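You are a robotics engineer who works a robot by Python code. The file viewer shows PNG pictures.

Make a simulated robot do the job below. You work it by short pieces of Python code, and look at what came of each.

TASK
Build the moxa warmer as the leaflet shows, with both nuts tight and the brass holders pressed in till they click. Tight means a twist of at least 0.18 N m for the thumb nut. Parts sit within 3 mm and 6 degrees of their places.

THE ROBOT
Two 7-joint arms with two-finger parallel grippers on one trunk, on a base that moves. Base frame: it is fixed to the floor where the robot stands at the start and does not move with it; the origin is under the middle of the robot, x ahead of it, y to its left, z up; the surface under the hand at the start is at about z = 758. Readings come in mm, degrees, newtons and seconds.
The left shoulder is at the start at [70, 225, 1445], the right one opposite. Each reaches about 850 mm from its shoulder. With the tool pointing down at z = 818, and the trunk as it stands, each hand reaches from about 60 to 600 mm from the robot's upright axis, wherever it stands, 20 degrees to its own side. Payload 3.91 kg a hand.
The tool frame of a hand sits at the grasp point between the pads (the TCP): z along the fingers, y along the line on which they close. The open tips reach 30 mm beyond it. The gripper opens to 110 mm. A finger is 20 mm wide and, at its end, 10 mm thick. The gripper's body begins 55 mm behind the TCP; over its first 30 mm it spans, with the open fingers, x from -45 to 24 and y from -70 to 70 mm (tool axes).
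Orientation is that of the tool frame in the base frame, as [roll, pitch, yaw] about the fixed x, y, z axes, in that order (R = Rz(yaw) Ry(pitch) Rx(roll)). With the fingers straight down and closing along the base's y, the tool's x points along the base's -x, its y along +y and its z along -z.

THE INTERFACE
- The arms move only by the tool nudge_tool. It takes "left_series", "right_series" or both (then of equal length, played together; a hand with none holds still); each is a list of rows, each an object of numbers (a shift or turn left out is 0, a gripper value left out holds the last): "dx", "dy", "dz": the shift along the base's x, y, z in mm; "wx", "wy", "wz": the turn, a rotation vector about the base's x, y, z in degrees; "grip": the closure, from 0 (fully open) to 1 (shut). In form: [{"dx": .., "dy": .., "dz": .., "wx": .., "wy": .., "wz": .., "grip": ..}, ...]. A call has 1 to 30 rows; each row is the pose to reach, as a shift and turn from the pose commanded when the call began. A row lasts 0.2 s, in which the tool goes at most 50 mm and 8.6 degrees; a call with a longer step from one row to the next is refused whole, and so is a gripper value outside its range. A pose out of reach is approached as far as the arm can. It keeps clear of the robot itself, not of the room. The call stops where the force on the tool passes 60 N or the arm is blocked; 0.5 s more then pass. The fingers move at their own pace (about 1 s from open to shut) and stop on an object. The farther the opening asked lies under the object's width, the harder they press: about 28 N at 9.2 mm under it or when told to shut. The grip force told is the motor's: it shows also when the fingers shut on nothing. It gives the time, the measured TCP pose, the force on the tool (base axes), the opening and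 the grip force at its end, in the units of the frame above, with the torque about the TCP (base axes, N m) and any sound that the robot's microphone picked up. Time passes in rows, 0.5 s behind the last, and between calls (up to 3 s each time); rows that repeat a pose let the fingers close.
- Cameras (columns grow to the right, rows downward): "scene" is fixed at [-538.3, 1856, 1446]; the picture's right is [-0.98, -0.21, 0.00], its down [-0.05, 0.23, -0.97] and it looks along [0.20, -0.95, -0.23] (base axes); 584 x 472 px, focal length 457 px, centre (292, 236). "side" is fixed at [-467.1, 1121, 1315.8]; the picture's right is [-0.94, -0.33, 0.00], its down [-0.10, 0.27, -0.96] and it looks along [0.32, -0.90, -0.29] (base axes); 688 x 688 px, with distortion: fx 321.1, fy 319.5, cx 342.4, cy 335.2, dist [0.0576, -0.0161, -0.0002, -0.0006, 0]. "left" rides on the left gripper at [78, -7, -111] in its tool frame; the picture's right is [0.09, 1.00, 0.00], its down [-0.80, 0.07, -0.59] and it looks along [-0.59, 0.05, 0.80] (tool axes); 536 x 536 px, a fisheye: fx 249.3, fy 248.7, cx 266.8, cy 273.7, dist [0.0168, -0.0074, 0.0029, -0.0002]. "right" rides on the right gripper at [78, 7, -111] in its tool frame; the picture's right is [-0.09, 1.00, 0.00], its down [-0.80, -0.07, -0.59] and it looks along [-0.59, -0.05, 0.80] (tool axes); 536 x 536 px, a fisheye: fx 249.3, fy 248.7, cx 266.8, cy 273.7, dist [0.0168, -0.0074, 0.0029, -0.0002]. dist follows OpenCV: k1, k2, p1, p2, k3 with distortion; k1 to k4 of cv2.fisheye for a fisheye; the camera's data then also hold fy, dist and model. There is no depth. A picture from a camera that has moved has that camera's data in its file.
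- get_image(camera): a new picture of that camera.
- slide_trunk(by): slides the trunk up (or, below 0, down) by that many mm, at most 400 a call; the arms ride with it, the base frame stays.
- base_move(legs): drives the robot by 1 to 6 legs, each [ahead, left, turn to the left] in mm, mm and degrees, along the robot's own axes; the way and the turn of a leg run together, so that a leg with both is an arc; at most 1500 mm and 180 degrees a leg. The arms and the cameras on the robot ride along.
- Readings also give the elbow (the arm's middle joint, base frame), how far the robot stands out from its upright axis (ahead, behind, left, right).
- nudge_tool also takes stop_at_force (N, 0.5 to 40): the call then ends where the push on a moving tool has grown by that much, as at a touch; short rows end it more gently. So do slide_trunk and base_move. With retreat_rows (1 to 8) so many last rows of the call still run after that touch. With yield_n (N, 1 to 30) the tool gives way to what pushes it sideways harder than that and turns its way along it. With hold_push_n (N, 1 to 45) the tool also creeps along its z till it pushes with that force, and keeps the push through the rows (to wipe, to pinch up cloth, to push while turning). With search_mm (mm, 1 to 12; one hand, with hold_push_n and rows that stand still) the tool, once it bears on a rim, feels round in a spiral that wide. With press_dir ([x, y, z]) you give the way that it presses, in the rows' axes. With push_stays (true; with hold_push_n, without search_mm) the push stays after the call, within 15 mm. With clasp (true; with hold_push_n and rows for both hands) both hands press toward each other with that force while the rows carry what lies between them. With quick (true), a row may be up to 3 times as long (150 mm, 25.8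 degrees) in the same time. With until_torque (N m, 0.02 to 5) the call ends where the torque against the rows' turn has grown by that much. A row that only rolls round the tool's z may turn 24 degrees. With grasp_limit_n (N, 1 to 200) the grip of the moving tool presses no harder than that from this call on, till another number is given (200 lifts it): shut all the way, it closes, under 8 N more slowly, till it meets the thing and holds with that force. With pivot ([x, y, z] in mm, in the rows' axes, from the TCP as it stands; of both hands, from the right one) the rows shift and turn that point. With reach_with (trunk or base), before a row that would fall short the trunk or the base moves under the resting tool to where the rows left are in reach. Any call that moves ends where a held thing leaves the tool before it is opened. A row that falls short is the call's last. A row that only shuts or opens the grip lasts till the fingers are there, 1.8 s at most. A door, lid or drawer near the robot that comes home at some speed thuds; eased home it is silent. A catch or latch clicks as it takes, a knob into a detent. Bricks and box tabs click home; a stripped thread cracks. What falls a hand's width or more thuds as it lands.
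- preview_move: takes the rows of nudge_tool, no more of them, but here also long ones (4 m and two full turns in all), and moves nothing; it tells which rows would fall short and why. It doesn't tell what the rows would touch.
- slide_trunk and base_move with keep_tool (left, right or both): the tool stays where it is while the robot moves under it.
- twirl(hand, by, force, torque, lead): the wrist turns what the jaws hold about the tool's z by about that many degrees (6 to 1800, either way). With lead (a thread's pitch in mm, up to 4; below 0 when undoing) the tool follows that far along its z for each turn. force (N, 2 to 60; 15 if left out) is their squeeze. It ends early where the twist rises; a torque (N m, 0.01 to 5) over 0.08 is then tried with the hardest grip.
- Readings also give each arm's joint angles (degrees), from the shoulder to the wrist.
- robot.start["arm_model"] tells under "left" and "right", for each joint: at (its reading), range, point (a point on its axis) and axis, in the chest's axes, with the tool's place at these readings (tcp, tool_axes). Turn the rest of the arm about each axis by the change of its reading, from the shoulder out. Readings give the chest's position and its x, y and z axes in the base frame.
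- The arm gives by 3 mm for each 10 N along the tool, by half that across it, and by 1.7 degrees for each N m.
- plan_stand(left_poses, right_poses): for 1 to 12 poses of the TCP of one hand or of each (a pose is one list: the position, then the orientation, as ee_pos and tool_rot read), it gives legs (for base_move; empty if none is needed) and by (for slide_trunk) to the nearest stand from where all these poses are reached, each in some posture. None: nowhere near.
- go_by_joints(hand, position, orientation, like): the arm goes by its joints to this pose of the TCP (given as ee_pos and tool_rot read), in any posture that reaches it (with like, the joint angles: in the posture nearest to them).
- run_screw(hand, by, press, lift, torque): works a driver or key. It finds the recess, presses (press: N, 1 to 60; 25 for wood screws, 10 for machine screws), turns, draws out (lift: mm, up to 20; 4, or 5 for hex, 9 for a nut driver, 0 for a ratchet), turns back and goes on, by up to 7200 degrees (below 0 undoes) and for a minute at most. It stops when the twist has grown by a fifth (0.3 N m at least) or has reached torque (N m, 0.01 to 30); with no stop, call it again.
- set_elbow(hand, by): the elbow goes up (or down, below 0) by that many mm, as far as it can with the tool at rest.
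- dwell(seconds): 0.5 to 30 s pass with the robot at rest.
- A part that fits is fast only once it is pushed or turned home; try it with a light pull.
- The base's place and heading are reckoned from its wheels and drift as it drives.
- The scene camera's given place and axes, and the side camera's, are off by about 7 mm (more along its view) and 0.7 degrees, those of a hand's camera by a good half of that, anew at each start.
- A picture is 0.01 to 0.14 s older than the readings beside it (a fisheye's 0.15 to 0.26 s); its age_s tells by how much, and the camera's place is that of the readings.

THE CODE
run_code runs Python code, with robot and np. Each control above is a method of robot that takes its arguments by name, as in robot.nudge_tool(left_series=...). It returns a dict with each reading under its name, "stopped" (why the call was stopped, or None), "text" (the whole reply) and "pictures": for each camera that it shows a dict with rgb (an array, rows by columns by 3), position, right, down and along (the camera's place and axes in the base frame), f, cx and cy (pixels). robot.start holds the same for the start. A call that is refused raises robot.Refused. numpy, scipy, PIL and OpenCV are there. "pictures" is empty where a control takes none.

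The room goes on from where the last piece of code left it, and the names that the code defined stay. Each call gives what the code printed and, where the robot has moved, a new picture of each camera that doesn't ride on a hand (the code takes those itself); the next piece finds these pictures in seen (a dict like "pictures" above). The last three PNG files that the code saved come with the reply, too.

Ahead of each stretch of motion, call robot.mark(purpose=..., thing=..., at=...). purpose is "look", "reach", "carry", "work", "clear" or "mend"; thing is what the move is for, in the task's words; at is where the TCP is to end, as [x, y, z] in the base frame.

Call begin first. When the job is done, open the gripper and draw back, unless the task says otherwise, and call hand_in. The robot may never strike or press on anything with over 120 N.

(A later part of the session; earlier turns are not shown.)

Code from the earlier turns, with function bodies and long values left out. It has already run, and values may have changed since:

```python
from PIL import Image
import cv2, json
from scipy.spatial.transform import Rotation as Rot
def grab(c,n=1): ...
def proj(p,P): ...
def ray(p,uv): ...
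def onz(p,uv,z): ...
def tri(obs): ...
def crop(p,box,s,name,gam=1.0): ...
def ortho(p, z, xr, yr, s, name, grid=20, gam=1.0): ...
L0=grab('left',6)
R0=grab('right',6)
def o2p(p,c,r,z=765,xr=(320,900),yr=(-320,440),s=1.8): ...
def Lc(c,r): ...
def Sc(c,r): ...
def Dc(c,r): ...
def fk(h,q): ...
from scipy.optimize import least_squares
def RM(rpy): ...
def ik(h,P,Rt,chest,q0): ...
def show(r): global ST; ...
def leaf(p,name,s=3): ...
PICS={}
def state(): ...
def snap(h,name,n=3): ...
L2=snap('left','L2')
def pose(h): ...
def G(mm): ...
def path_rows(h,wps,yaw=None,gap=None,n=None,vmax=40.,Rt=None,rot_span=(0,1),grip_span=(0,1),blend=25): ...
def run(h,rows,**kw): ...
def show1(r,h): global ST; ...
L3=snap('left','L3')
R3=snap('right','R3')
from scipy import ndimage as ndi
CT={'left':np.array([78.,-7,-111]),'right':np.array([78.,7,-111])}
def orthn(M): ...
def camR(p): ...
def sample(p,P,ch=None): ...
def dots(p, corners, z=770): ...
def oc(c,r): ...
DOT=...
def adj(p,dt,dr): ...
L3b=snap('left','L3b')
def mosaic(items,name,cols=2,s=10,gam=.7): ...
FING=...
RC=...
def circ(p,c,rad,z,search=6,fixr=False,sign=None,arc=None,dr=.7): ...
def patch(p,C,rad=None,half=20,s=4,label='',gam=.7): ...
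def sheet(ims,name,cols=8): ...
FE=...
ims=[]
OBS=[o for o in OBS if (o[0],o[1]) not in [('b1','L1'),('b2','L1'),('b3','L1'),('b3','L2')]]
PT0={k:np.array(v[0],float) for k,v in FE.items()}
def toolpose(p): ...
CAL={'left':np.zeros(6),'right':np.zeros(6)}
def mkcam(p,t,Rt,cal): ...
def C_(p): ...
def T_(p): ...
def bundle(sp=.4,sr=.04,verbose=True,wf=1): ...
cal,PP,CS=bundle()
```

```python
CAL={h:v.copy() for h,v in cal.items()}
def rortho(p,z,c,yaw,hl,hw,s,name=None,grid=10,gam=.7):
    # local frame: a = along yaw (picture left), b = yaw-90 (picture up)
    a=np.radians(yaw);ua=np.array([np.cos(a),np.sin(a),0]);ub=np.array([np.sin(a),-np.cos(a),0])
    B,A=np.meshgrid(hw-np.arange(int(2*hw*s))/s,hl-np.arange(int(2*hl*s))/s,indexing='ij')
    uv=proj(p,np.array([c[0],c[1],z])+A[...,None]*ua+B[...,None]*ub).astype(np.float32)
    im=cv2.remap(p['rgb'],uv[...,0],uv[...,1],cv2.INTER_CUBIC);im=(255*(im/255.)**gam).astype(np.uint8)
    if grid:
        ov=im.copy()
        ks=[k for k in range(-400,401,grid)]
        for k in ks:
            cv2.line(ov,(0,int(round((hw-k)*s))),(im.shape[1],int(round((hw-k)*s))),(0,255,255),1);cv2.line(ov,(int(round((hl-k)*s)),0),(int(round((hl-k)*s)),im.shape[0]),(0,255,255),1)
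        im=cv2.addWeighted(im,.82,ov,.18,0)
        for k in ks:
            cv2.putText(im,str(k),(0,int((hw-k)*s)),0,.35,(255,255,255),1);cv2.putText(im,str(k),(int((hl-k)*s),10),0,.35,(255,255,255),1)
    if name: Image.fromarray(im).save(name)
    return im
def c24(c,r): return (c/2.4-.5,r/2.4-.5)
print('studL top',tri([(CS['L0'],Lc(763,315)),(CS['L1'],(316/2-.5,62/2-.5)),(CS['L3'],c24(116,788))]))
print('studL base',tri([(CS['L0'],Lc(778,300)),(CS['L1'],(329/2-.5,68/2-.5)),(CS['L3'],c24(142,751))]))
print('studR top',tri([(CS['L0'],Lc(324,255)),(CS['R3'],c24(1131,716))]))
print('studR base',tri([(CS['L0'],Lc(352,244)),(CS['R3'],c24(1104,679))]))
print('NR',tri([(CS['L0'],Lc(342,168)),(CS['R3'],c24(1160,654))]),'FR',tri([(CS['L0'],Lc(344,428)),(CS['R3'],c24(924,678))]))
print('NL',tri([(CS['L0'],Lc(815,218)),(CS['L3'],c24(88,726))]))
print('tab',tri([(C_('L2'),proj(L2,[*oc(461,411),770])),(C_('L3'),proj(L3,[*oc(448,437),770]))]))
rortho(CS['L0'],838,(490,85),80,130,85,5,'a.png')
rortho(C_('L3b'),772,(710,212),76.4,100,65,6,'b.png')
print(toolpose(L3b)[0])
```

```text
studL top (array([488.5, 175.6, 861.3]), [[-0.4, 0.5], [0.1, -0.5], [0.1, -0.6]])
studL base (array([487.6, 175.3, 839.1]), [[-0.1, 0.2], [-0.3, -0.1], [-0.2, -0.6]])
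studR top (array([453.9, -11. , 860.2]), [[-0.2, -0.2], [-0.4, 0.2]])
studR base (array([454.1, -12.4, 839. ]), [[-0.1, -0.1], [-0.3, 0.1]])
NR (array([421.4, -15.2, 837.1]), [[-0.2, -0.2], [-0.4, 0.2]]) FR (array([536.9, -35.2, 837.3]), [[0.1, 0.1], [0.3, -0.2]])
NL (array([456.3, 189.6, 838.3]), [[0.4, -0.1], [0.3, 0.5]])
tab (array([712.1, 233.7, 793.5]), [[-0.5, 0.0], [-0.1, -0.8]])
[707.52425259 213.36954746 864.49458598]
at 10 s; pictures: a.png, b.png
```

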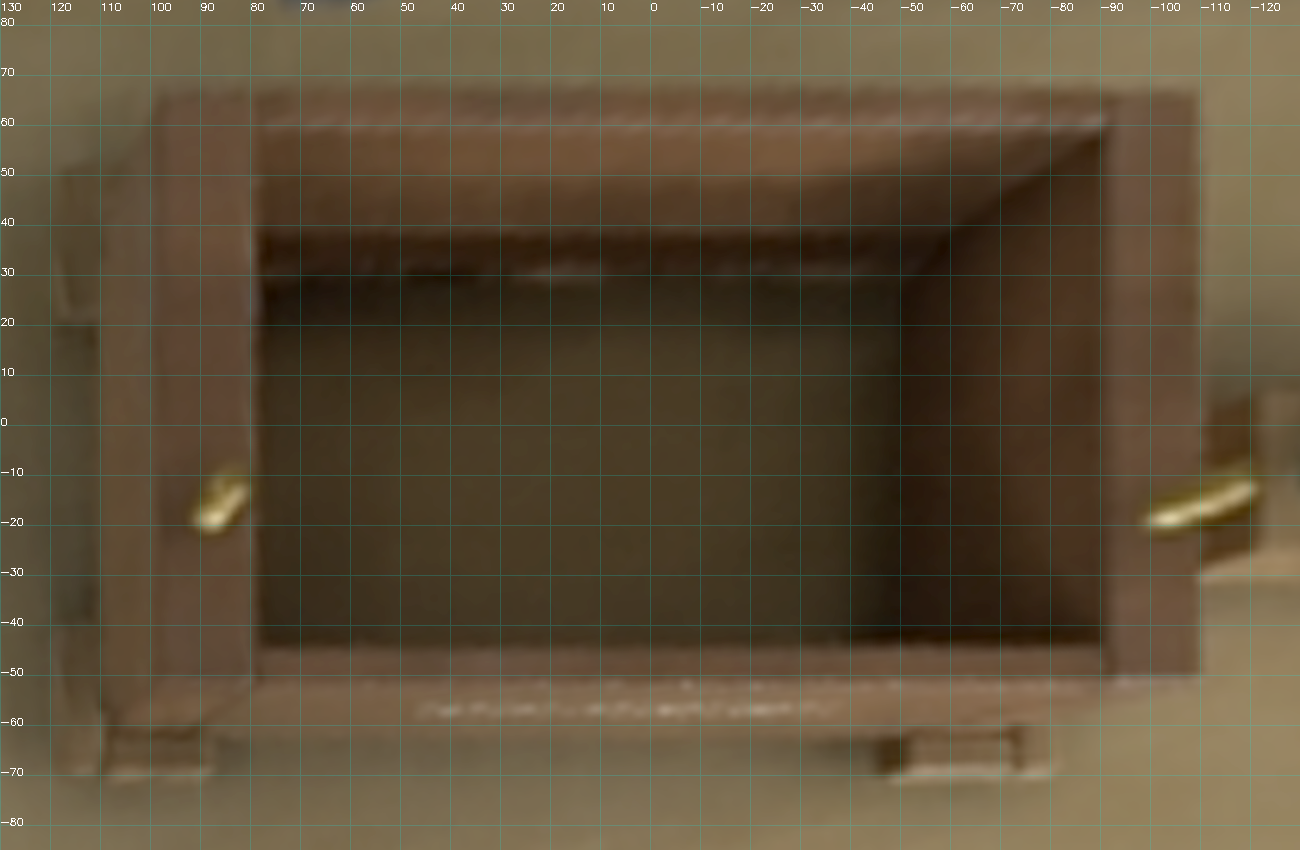

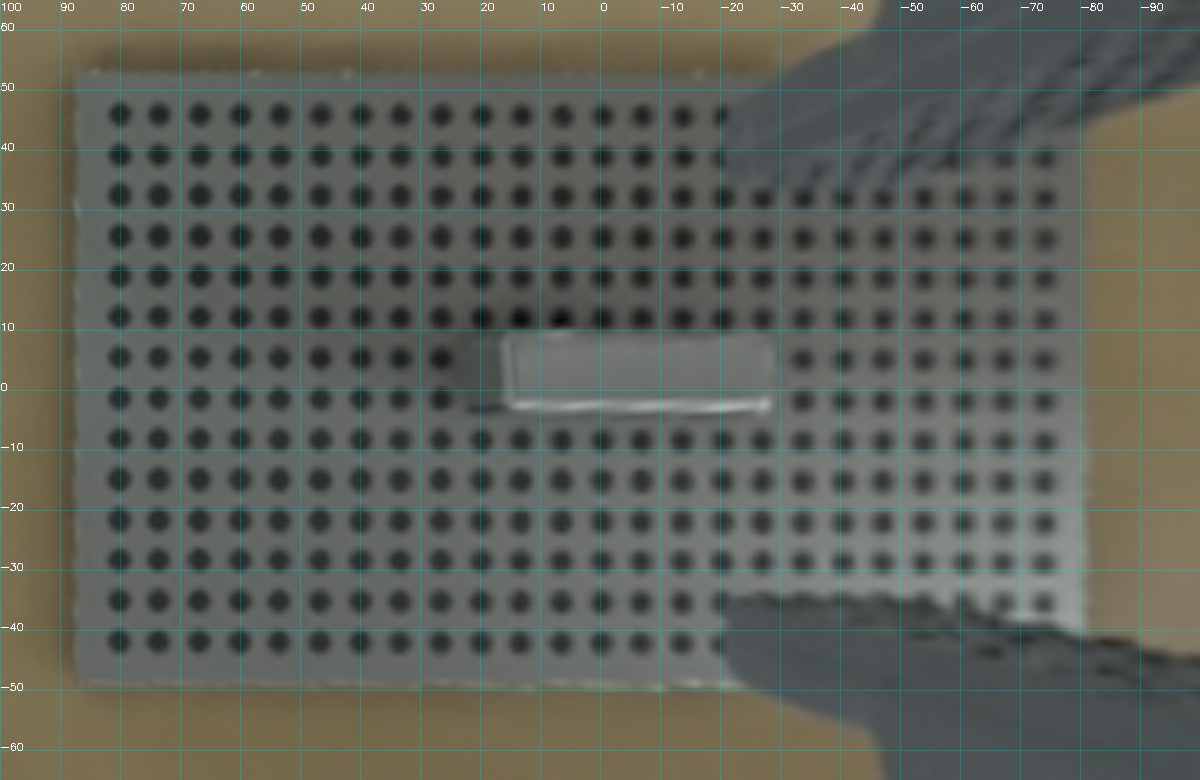

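```python
def pose(h):
    p=grab(h);p['hand']=h;return toolpose(p)
def rpy(R): return Rot.from_matrix(R).as_euler('xyz',degrees=True).round(2)
def pp(h):
    t,R=pose(h);print('  pose',h,t.round(2),rpy(R));return t,R
def run(h,rows,**kw):
    r=robot.nudge_tool(**{h+'_series':rows},**kw);show1(r,h);pp(h);return r
def then_grip(rows,gap,n=1):
    return rows+[dict(rows[-1],grip=G(gap)) for i in range(n)]
robot.mark(purpose='reach',thing='mesh',at=[712.6,214.8,806])
rows=path_rows('left',[[712.6,214.8,830],[712.6,214.8,806]],76.4,26,vmax=20)
r=run('left',then_grip(rows,0))
L4=snap('left','L4');t,R=toolpose(L4)
rortho(C_('L4'),772,(712.6,214.8),76.4,100,65,6,'b.png')
crop(L4,(0,0,536,400),2.4,'a.png',.8)
```

```text
t 11.7 stopped: None {"left joints allow a turn about the tool's z of": [220.0, -300.0]}
  left [711.4, 213.1, 806.5] [179.8, -0.3, 76.0] F [-0.3, 0.1, 0.4] T [-0.04, -0.03, -0.01] gap 11.2 27.9 q [73.9, 18.6, -122.0, 62.1, -50.1, 1.9, 34.4]
  pose left [711.06 214.85 805.44] [179.85  -0.21  75.96]
at 12 s; pictures: scene, side, b.png, a.png
```

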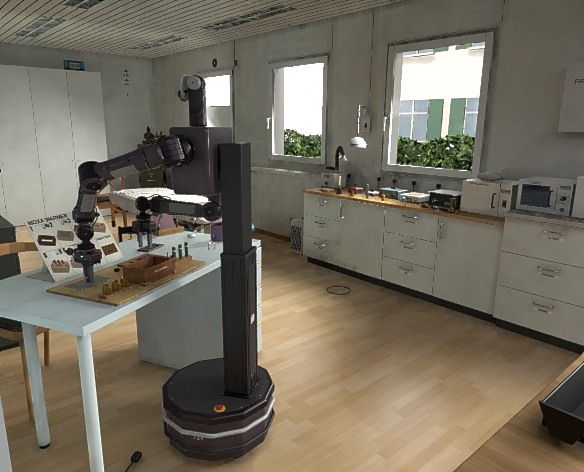

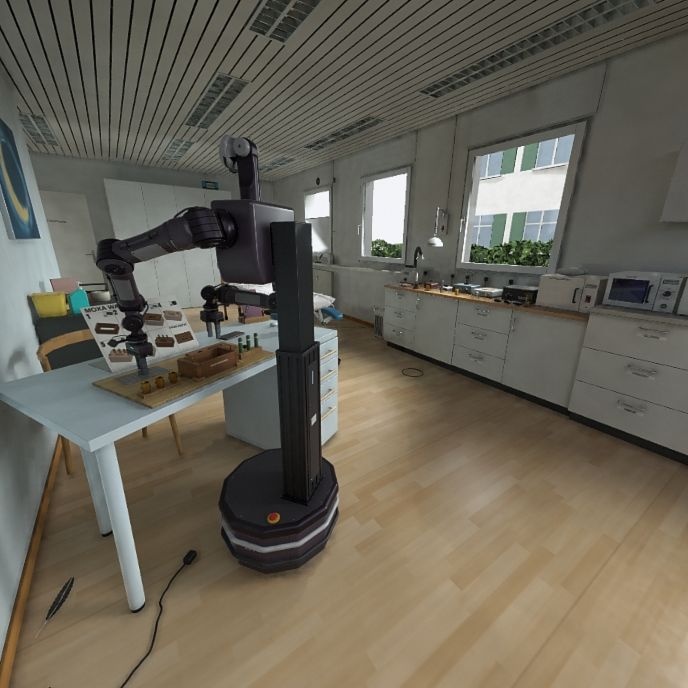

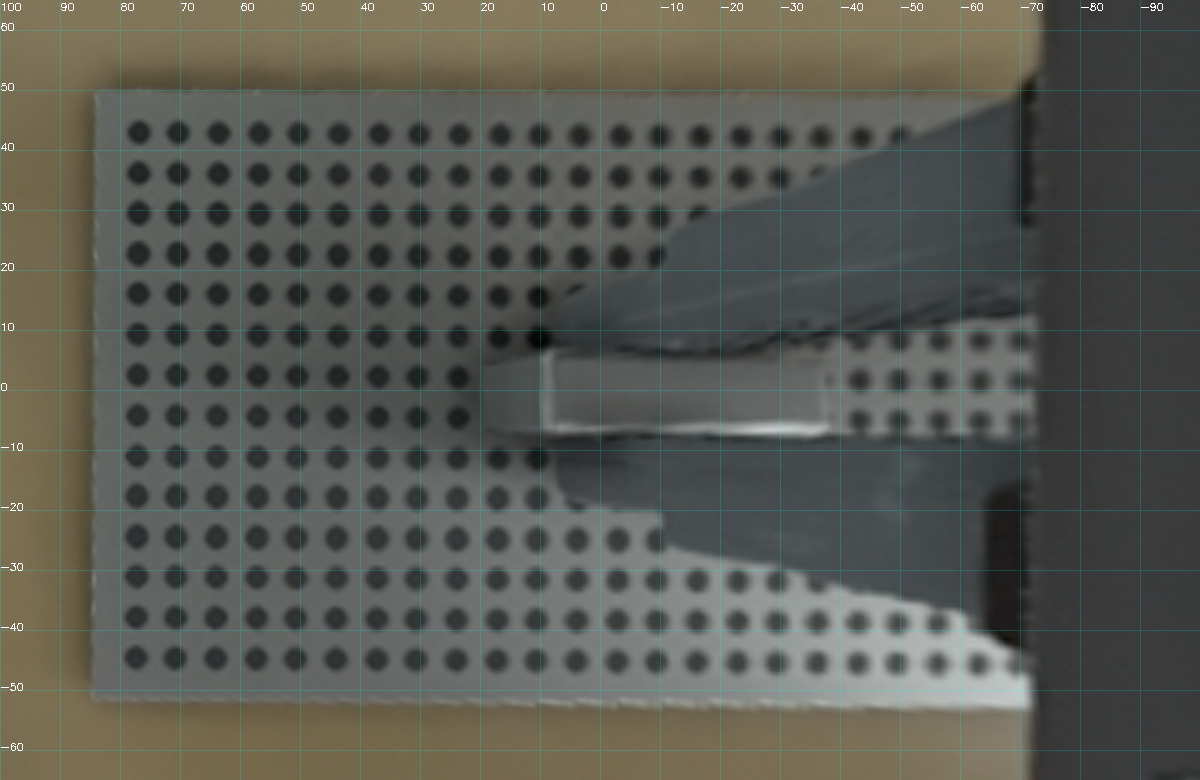

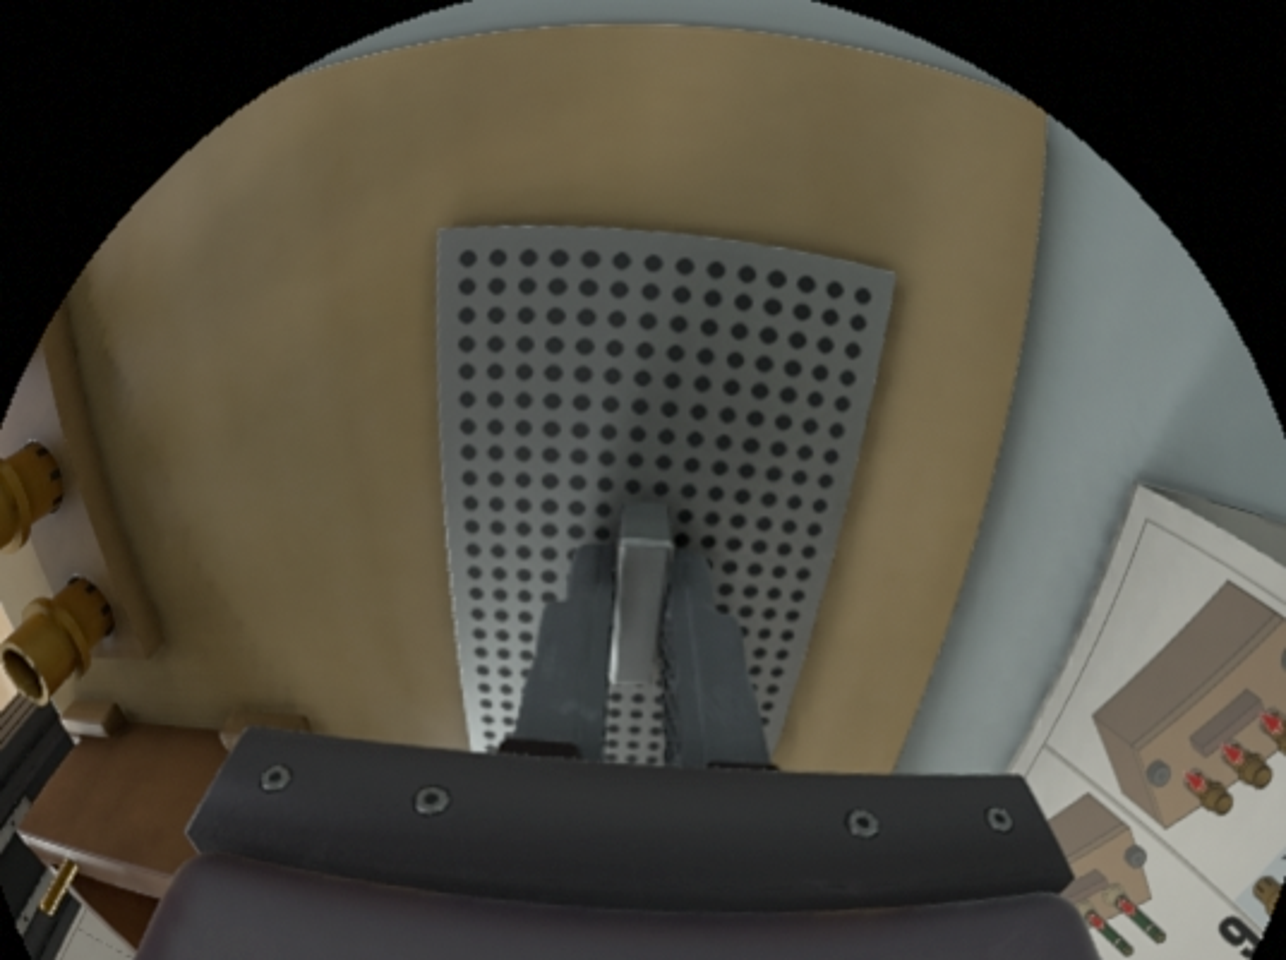

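```python
robot.mark(purpose='carry',thing='mesh',at=[496.5,77.6,824])
rows=path_rows('left',[[700,208,922],[497,78,922],[496.5,77.6,886]],80,blend=45,vmax=45,rot_span=(.15,.8))
print(robot.preview_move(left_series=rows)['text'])
r=run('left',rows)
L5=snap('left','L5');t,R=toolpose(L5)
rortho(C_('L5'),838,(496.7,78),80,130,85,5,'b.png')
rortho(C_('L5'),t[2]-33.4,(496.7,78),80,130,85,5,'c.png')
crop(L5,(0,0,536,400),2.4,'a.png',.8)
```

```text
every row is in reach
t 13.2 stopped: stopped in row 5 (left hand): the held thing left the tool; the commanded pose is now the measured one {"left joints allow a turn about the tool's z of": [230.0, -140.0], 'stopped in row 5 (left hand)': 'the held thing left the tool; the commanded pose is now the measured one'}
  left [675.7, 190.6, 917.2] [179.8, 0.1, 77.4] F [0.0, 0.7, -0.5] T [-0.03, 0.01, 0.02] gap 0.1 21.2 q [86.4, 28.1, -116.5, 88.0, -61.5, -2.6, 47.1]
  pose left [675.26 191.76 916.96] [ 1.7973e+02 -5.0000e-02  7.7260e+01]
at 13 s; pictures: scene, side, b.png, c.png, a.png
```

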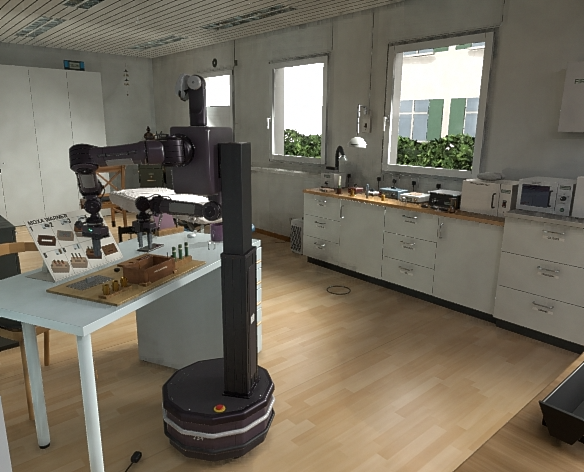

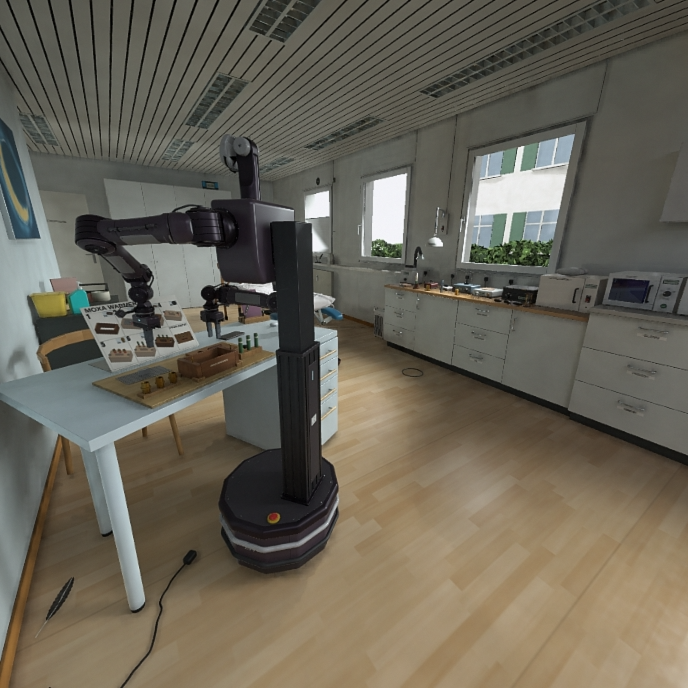

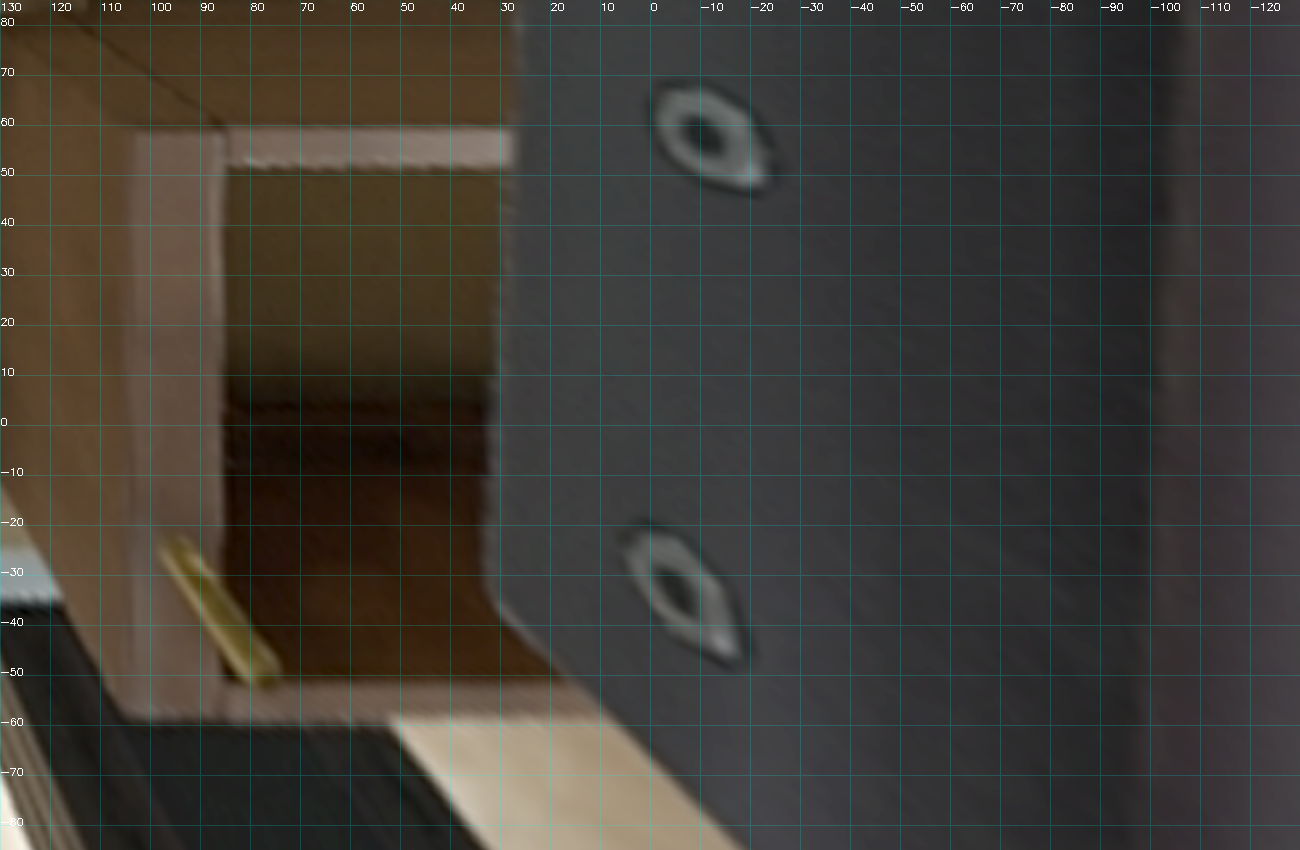

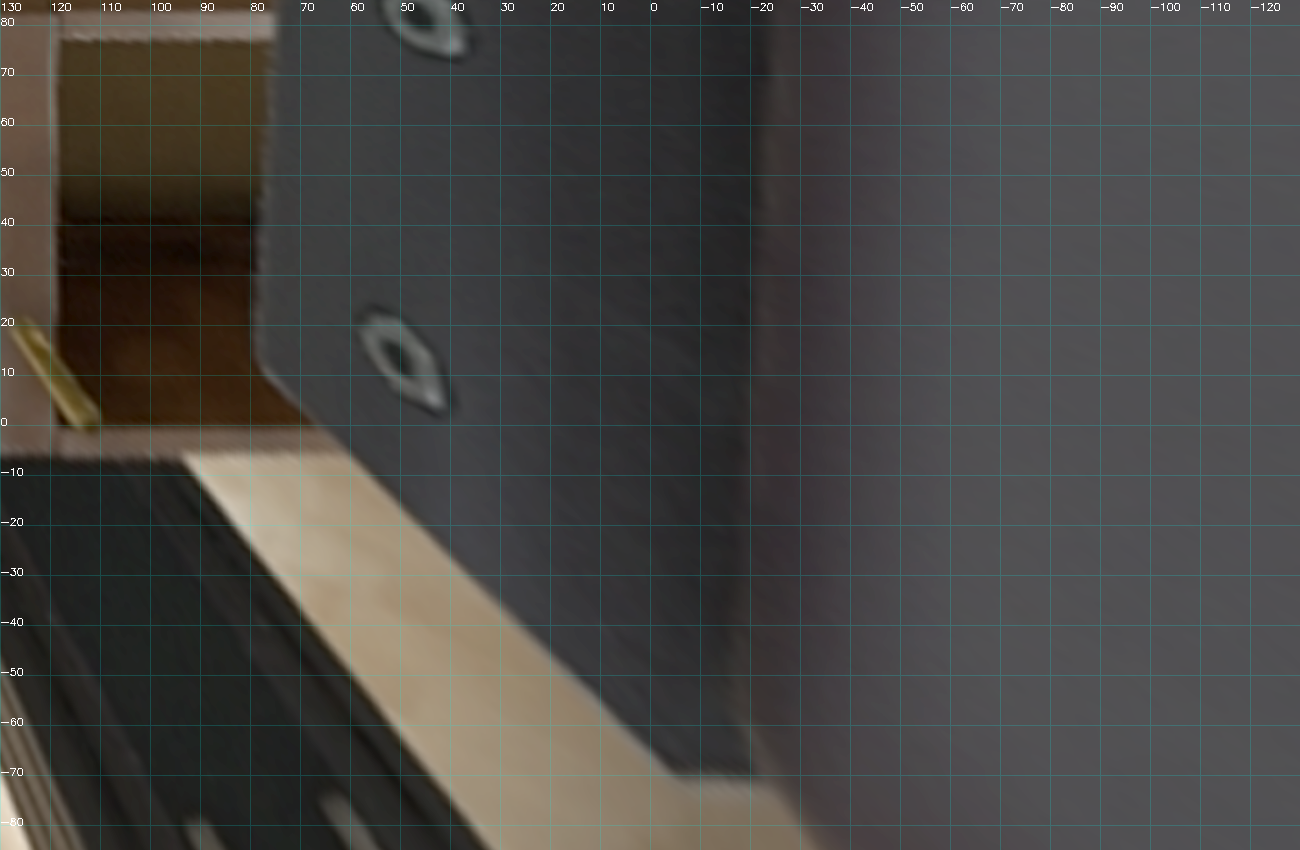

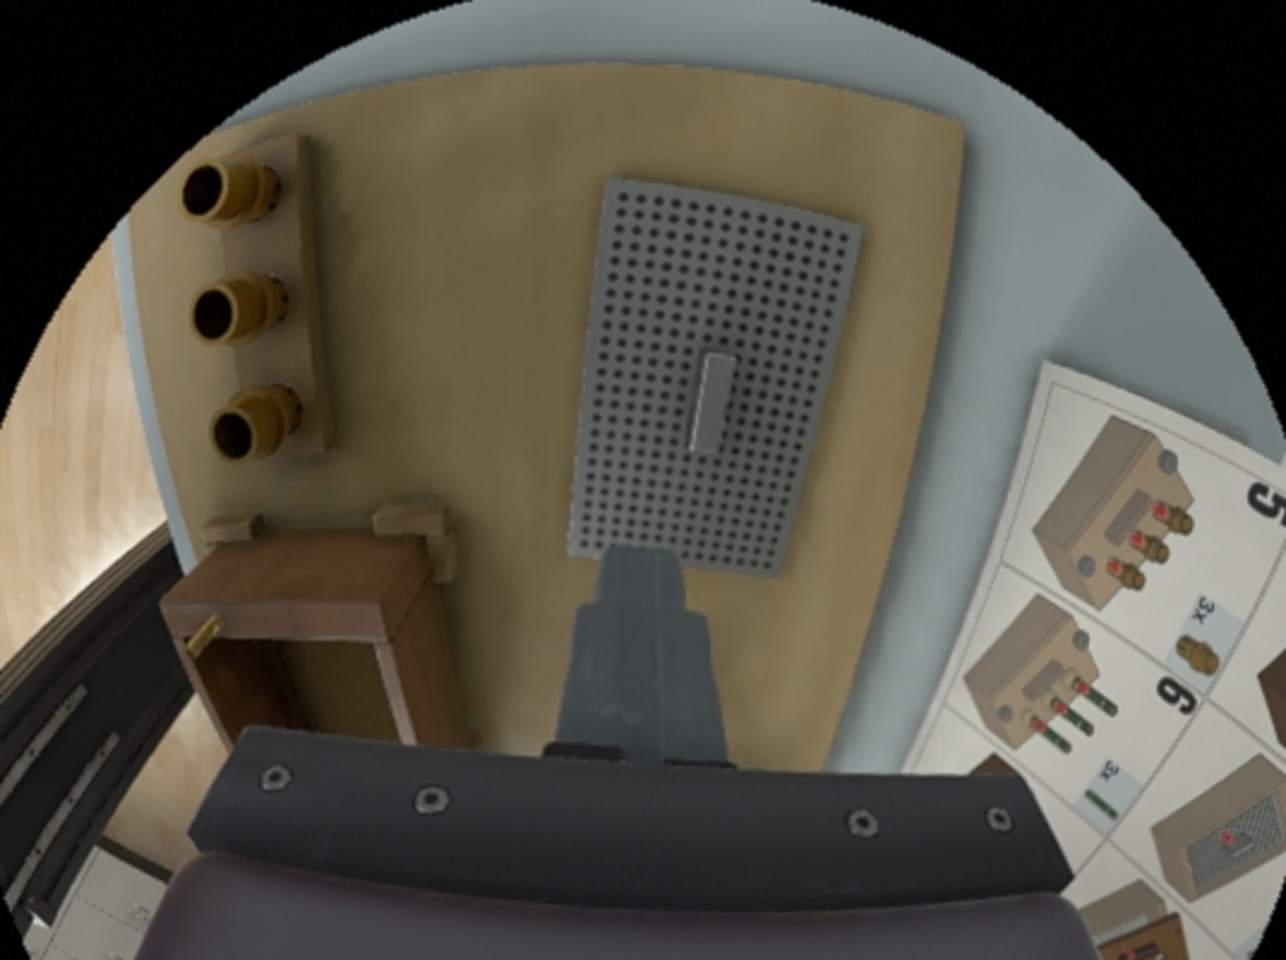

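```python
print(r['text'])
rortho(C_('L5'),772,(712.6,214.8),76.4,100,65,6,'b.png')
mosaic([(L4,(225,190),(90,120)),(L5,(225,190),(90,120))],'a.png',s=7)
print(rows[:6])
for k,(a,b,c) in {'tab near-left top':(c24(643,453),c24(705,353),proj(L2,[*oc(461,413),770])),'tab far-left top':(c24(635,567),c24(690,453),proj(L2,[*oc(627,451),770]))}.items():
    print(k,tri([(C_('L3'),a),(C_('L2'),c)]),tri([(C_('L3'),a),(C_('L5'),b)]))
```

```text
time: 13.2
left_ee_pos: [675.7, 190.6, 917.2]
left_tool_rot: [179.8, 0.1, 77.4]
left_wrist_force: [0.0, 0.7, -0.5]
left_wrist_torque: [-0.03, 0.01, 0.02]
left_finger_gap: 0.1
left_finger_force: 21.2
left_joint angles: [86.4, 28.1, -116.5, 88.0, -61.5, -2.6, 47.1]
left_elbow: [534.1, 401.6, 1320.4]
right_ee_pos: [624.4, -107.6, 880.4]
right_tool_rot: [-179.9, -0.2, -100.1]
right_wrist_force: [-0.9, 0.1, -0.2]
right_wrist_torque: [-0.01, -0.02, -0.04]
right_finger_gap: 45.0
right_finger_force: 0.1
right_joint angles: [-2.2, -4.5, -0.4, 99.1, -35.2, -98.2, -44.5]
right_elbow: [273.8, -152.3, 1045.8]
left joints allow a turn about the tool's z of: [230.0, -140.0]
trunk travel left (down, up): [-841.0, 99.0]
robot x, y, heading: [195.4, 48.1, 0.2]
stands out: [542.0, 265.0, 429.0, 284.0]
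chest position: [199.7, 49.6, 1345.4]
chest axes: [[1.0, 0.0069, -0.0037], [-0.0069, 1.0, -0.0002], [0.0037, 0.0002, 1.0]]
stopped in row 5 (left hand): the held thing left the tool; the commanded pose is now the measured one
[{'dx': -0.6507474104125777, 'dy': -0.4032549660878999, 'dz': 6.861096008003074, 'wx': -0.0, 'wy': 0.0, 'wz': 0.0}, {'dx': -2.602989641650197, 'dy': -1.6130198643515712, 'dz': 27.444384032012522, 'wx': -0.0, 'wy': 0.0, 'wz': 0.0}, {'dx': -5.856726693713085, 'dy': -3.6292946947910423, 'dz': 61.74986407202812, 'wx': -0.004397202557538098, 'wy': 0.0049562402997295404, 'wz': 0.10356899866667235}, {'dx': -15.905211207941989, 'dy': -9.987688893525927, 'dz': 100.73639166354462, 'wx': -0.03371188627445876, 'wy': 0.03799784229792647, 'wz': 0.7940289897778213}, {'dx': -46.909416356293946, 'dy': -29.811728221101788, 'dz': 116.44909833749284, 'wx': -0.06302656999137944, 'wy': 0.07103944429612344, 'wz': 1.484488980888971}, {'dx': -81.78962132312483, 'dy': -52.14858107796252, 'dz': 116.56322174802062, 'wx': -0.0923412537083001, 'wy': 0.10408104629432037, 'wz': 2.17494897200012}]
tab near-left top (array([711.6, 234.3, 793.3]), [[-0.0, -0.0], [-0.0, 0.0]]) (array([709.1, 228.4, 769.9]), [[-1.9, -1.2], [1.6, 1.1]])
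tab far-left top (array([703. , 195.9, 793.1]), [[-0.2, -0.5], [-0.3, 0.1]]) (array([698.9, 185. , 770.2]), [[-2.5, -1.3], [2.1, 1.2]])
at 13 s; pictures: b.png, a.png
```

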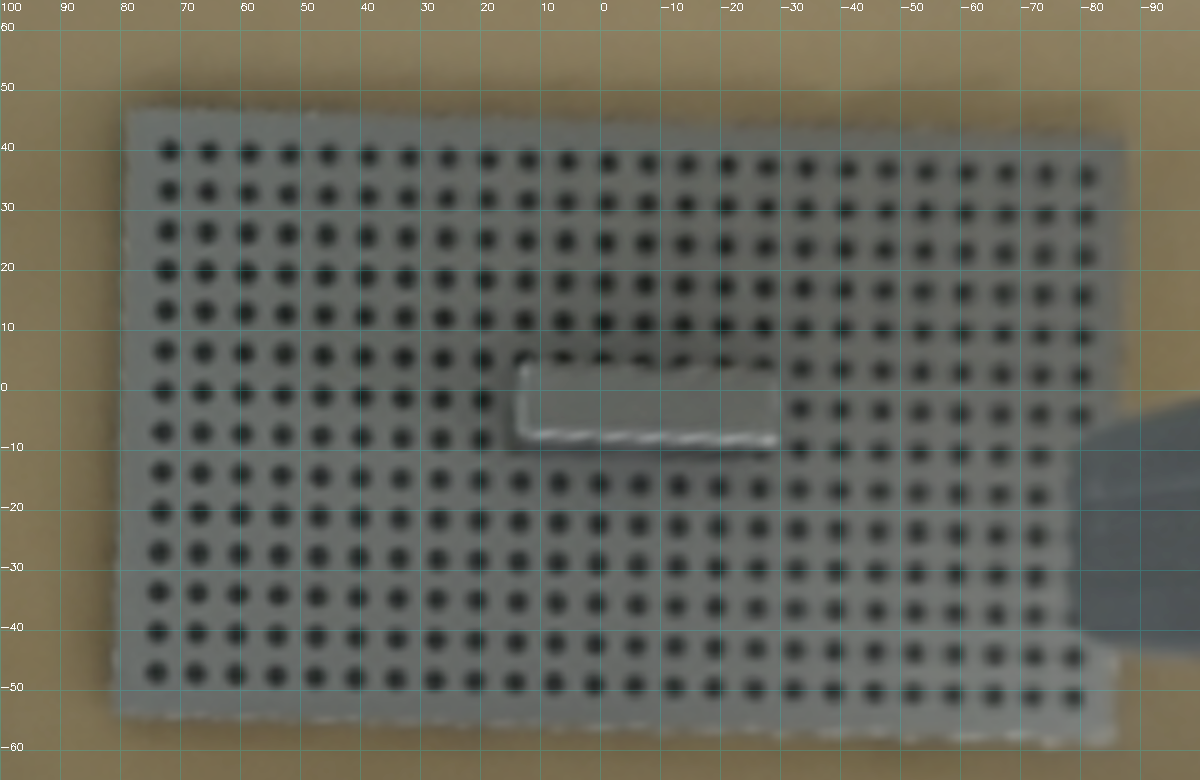

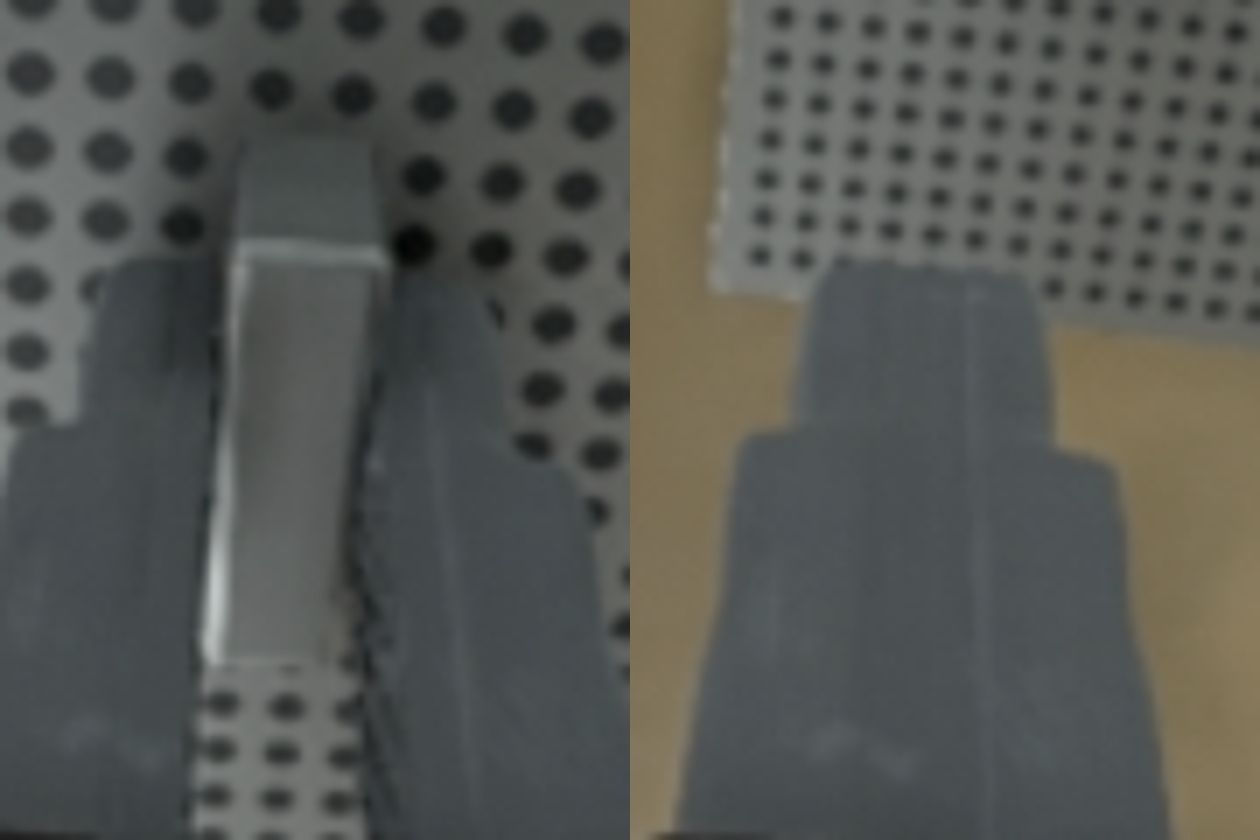

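```python
robot.mark(purpose='mend',thing='mesh',at=[706.6,212.8,804])
rows=path_rows('left',[[706.8,212.8,850],[706.8,212.8,804.3]],75.1,30,vmax=28,grip_span=(0,.4),blend=30)
r=run('left',then_grip(rows,0))
L6=snap('left','L6')
r=run('left',[dict(dz=z) for z in (2,5,9,13,16)])
L7=snap('left','L7')
mosaic([(L6,(170,80),(220,240)),(L7,(170,80),(220,240))],'a.png',s=3)
```

```text
t 15.5 stopped: None {"left joints allow a turn about the tool's z of": [220.0, -300.0]}
  left [707.9, 211.8, 804.3] [-180.0, -0.1, 75.1] F [0.5, 0.4, -0.4] T [0.02, 0.02, 0.02] gap 11.1 28.1 q [73.1, 18.9, -120.8, 62.0, -50.7, 1.2, 32.8]
  pose left [708.28 213.75 805.49] [-1.7998e+02 -1.5000e-01  7.4980e+01]
t 16.8 stopped: None {"left joints allow a turn about the tool's z of": [220.0, -310.0]}
  left [708.1, 211.6, 821.3] [-180.0, -0.1, 75.1] F [0.2, 0.5, -1.4] T [0.01, -0.02, 0.0] gap 11.1 27.8 q [76.0, 20.3, -121.7, 66.2, -51.4, 1.3, 34.9]
  pose left [707.76 212.85 821.18] [-1.7993e+02 -1.6000e-01  7.5110e+01]
at 17 s; pictures: scene, side, a.png
```

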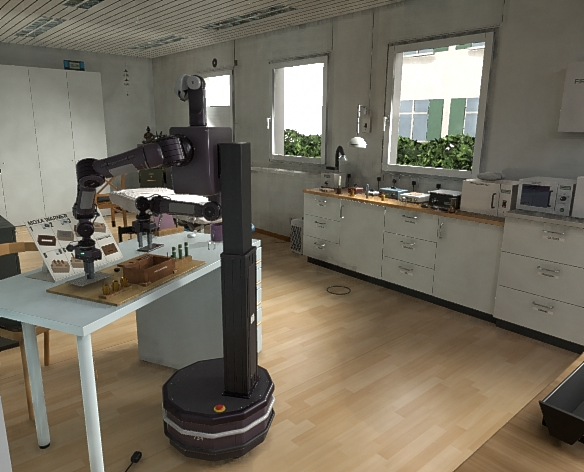

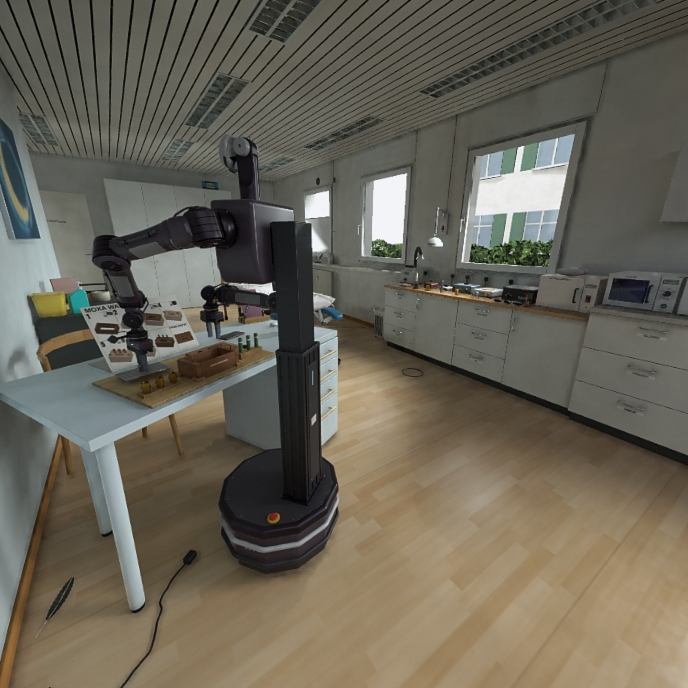

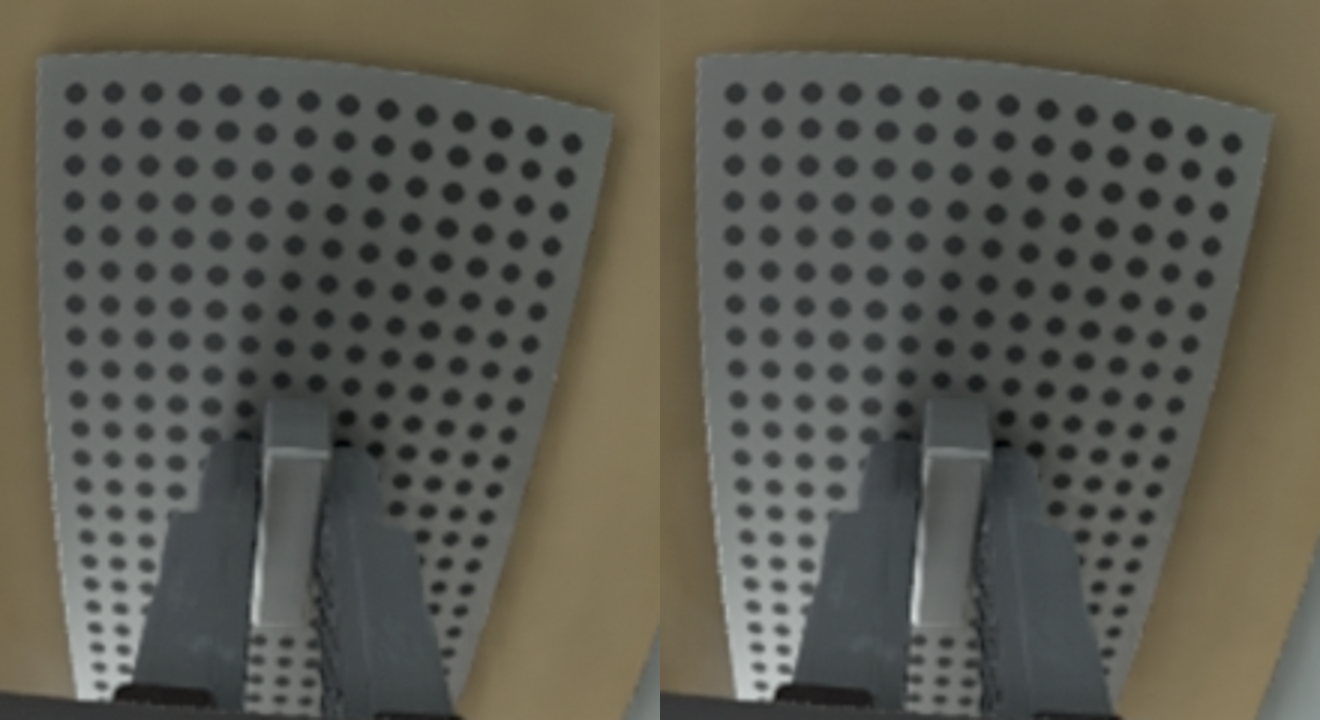

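```python
EST={}
def meas(h):
    p=grab(h);p['hand']=h;t,R=toolpose(p)
    return (t+np.array(ST[h+'_ee_pos']))/2, orthn(R+RM(ST[h+'_tool_rot']))
def reset(h):
    t,R=meas(h);EST[h]=[t,R,.4]
def pose(h): return EST[h][0].copy(),EST[h][1].copy()
def upd(h,rows,ok=True):
    if not ok: return reset(h)
    l=rows[-1];d=np.array([l.get(k,0) for k in('dx','dy','dz')],float);w=np.array([l.get(k,0) for k in('wx','wy','wz')],float)
    t,R,v=EST[h];t=t+d;R=Rot.from_rotvec(np.radians(w)).as_matrix()@R;v+=min(.3,.03+np.linalg.norm(d)/500)
    tm,Rm=meas(h);k=v/(v+.4);print('  innov',(tm-t).round(1))
    if np.linalg.norm(tm-t)>3.5: return reset(h)
    EST[h]=[t+k*(tm-t),orthn(R*(1-k)+Rm*k),v*(1-k)]
def run(h,rows,**kw):
    r=robot.nudge_tool(**{h+'_series':rows},**kw);show1(r,h)
    upd(h,rows,r['stopped'] is None and not any(k in kw for k in('hold_push_n','yield_n')));pp(h);return r
def run2(a,b,**kw):
    r=robot.nudge_tool(left_series=a,right_series=b,**kw)
    for h,rows in(('left',a),('right',b)): show1(r,h);upd(h,rows,r['stopped'] is None);pp(h)
    return r
def snap(h,name,n=3):
    p=grab(h,n);p['hand']=h;p['est']=pose(h);p['gap']=ST[h+'_finger_gap'];PICS[name]=p;return C_(p)
def toolpose(p):
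    if 'est' in p: return p['est'][0].copy(),p['est'][1].copy()
    h=p['hand'];Rt=camR(p)@RC[h].T;return np.array(p['position'])-Rt@CT[h],Rt
np.set_printoptions(suppress=True)
reset('left');reset('right')
robot.mark(purpose='carry',thing='mesh',at=[496.5,77.6,824])
rows=path_rows('left',[[700,208,916],[497,78,916],[496.5,77.6,886]],80,blend=40,vmax=30,rot_span=(.15,.8))
r=run('left',rows)
L8=snap('left','L8');t,R=pose('left')
rortho(L8,838,(496.7,78),80,130,85,5,'b.png')
rortho(L8,t[2]-33.0,(496.7,78),80,130,85,5,'c.png')
crop(L8,(0,0,536,400),2.4,'a.png',.8)
```

```text
t 20.5 stopped: None {"left joints allow a turn about the tool's z of": [270.0, -100.0]}
  left [496.7, 74.7, 885.7] [-179.9, 0.2, 80.1] F [-0.3, -0.3, -1.2] T [-0.01, 0.01, -0.02] gap 11.1 28.1 q [76.1, 14.7, -116.1, 107.1, -64.9, -21.5, 80.2]
  innov [-0.9 -1.6 -0. ]
  pose left [495.96  76.57 885.99] [-179.95    0.1    80.01]
at 20 s; pictures: scene, side, b.png, c.png, a.png
```

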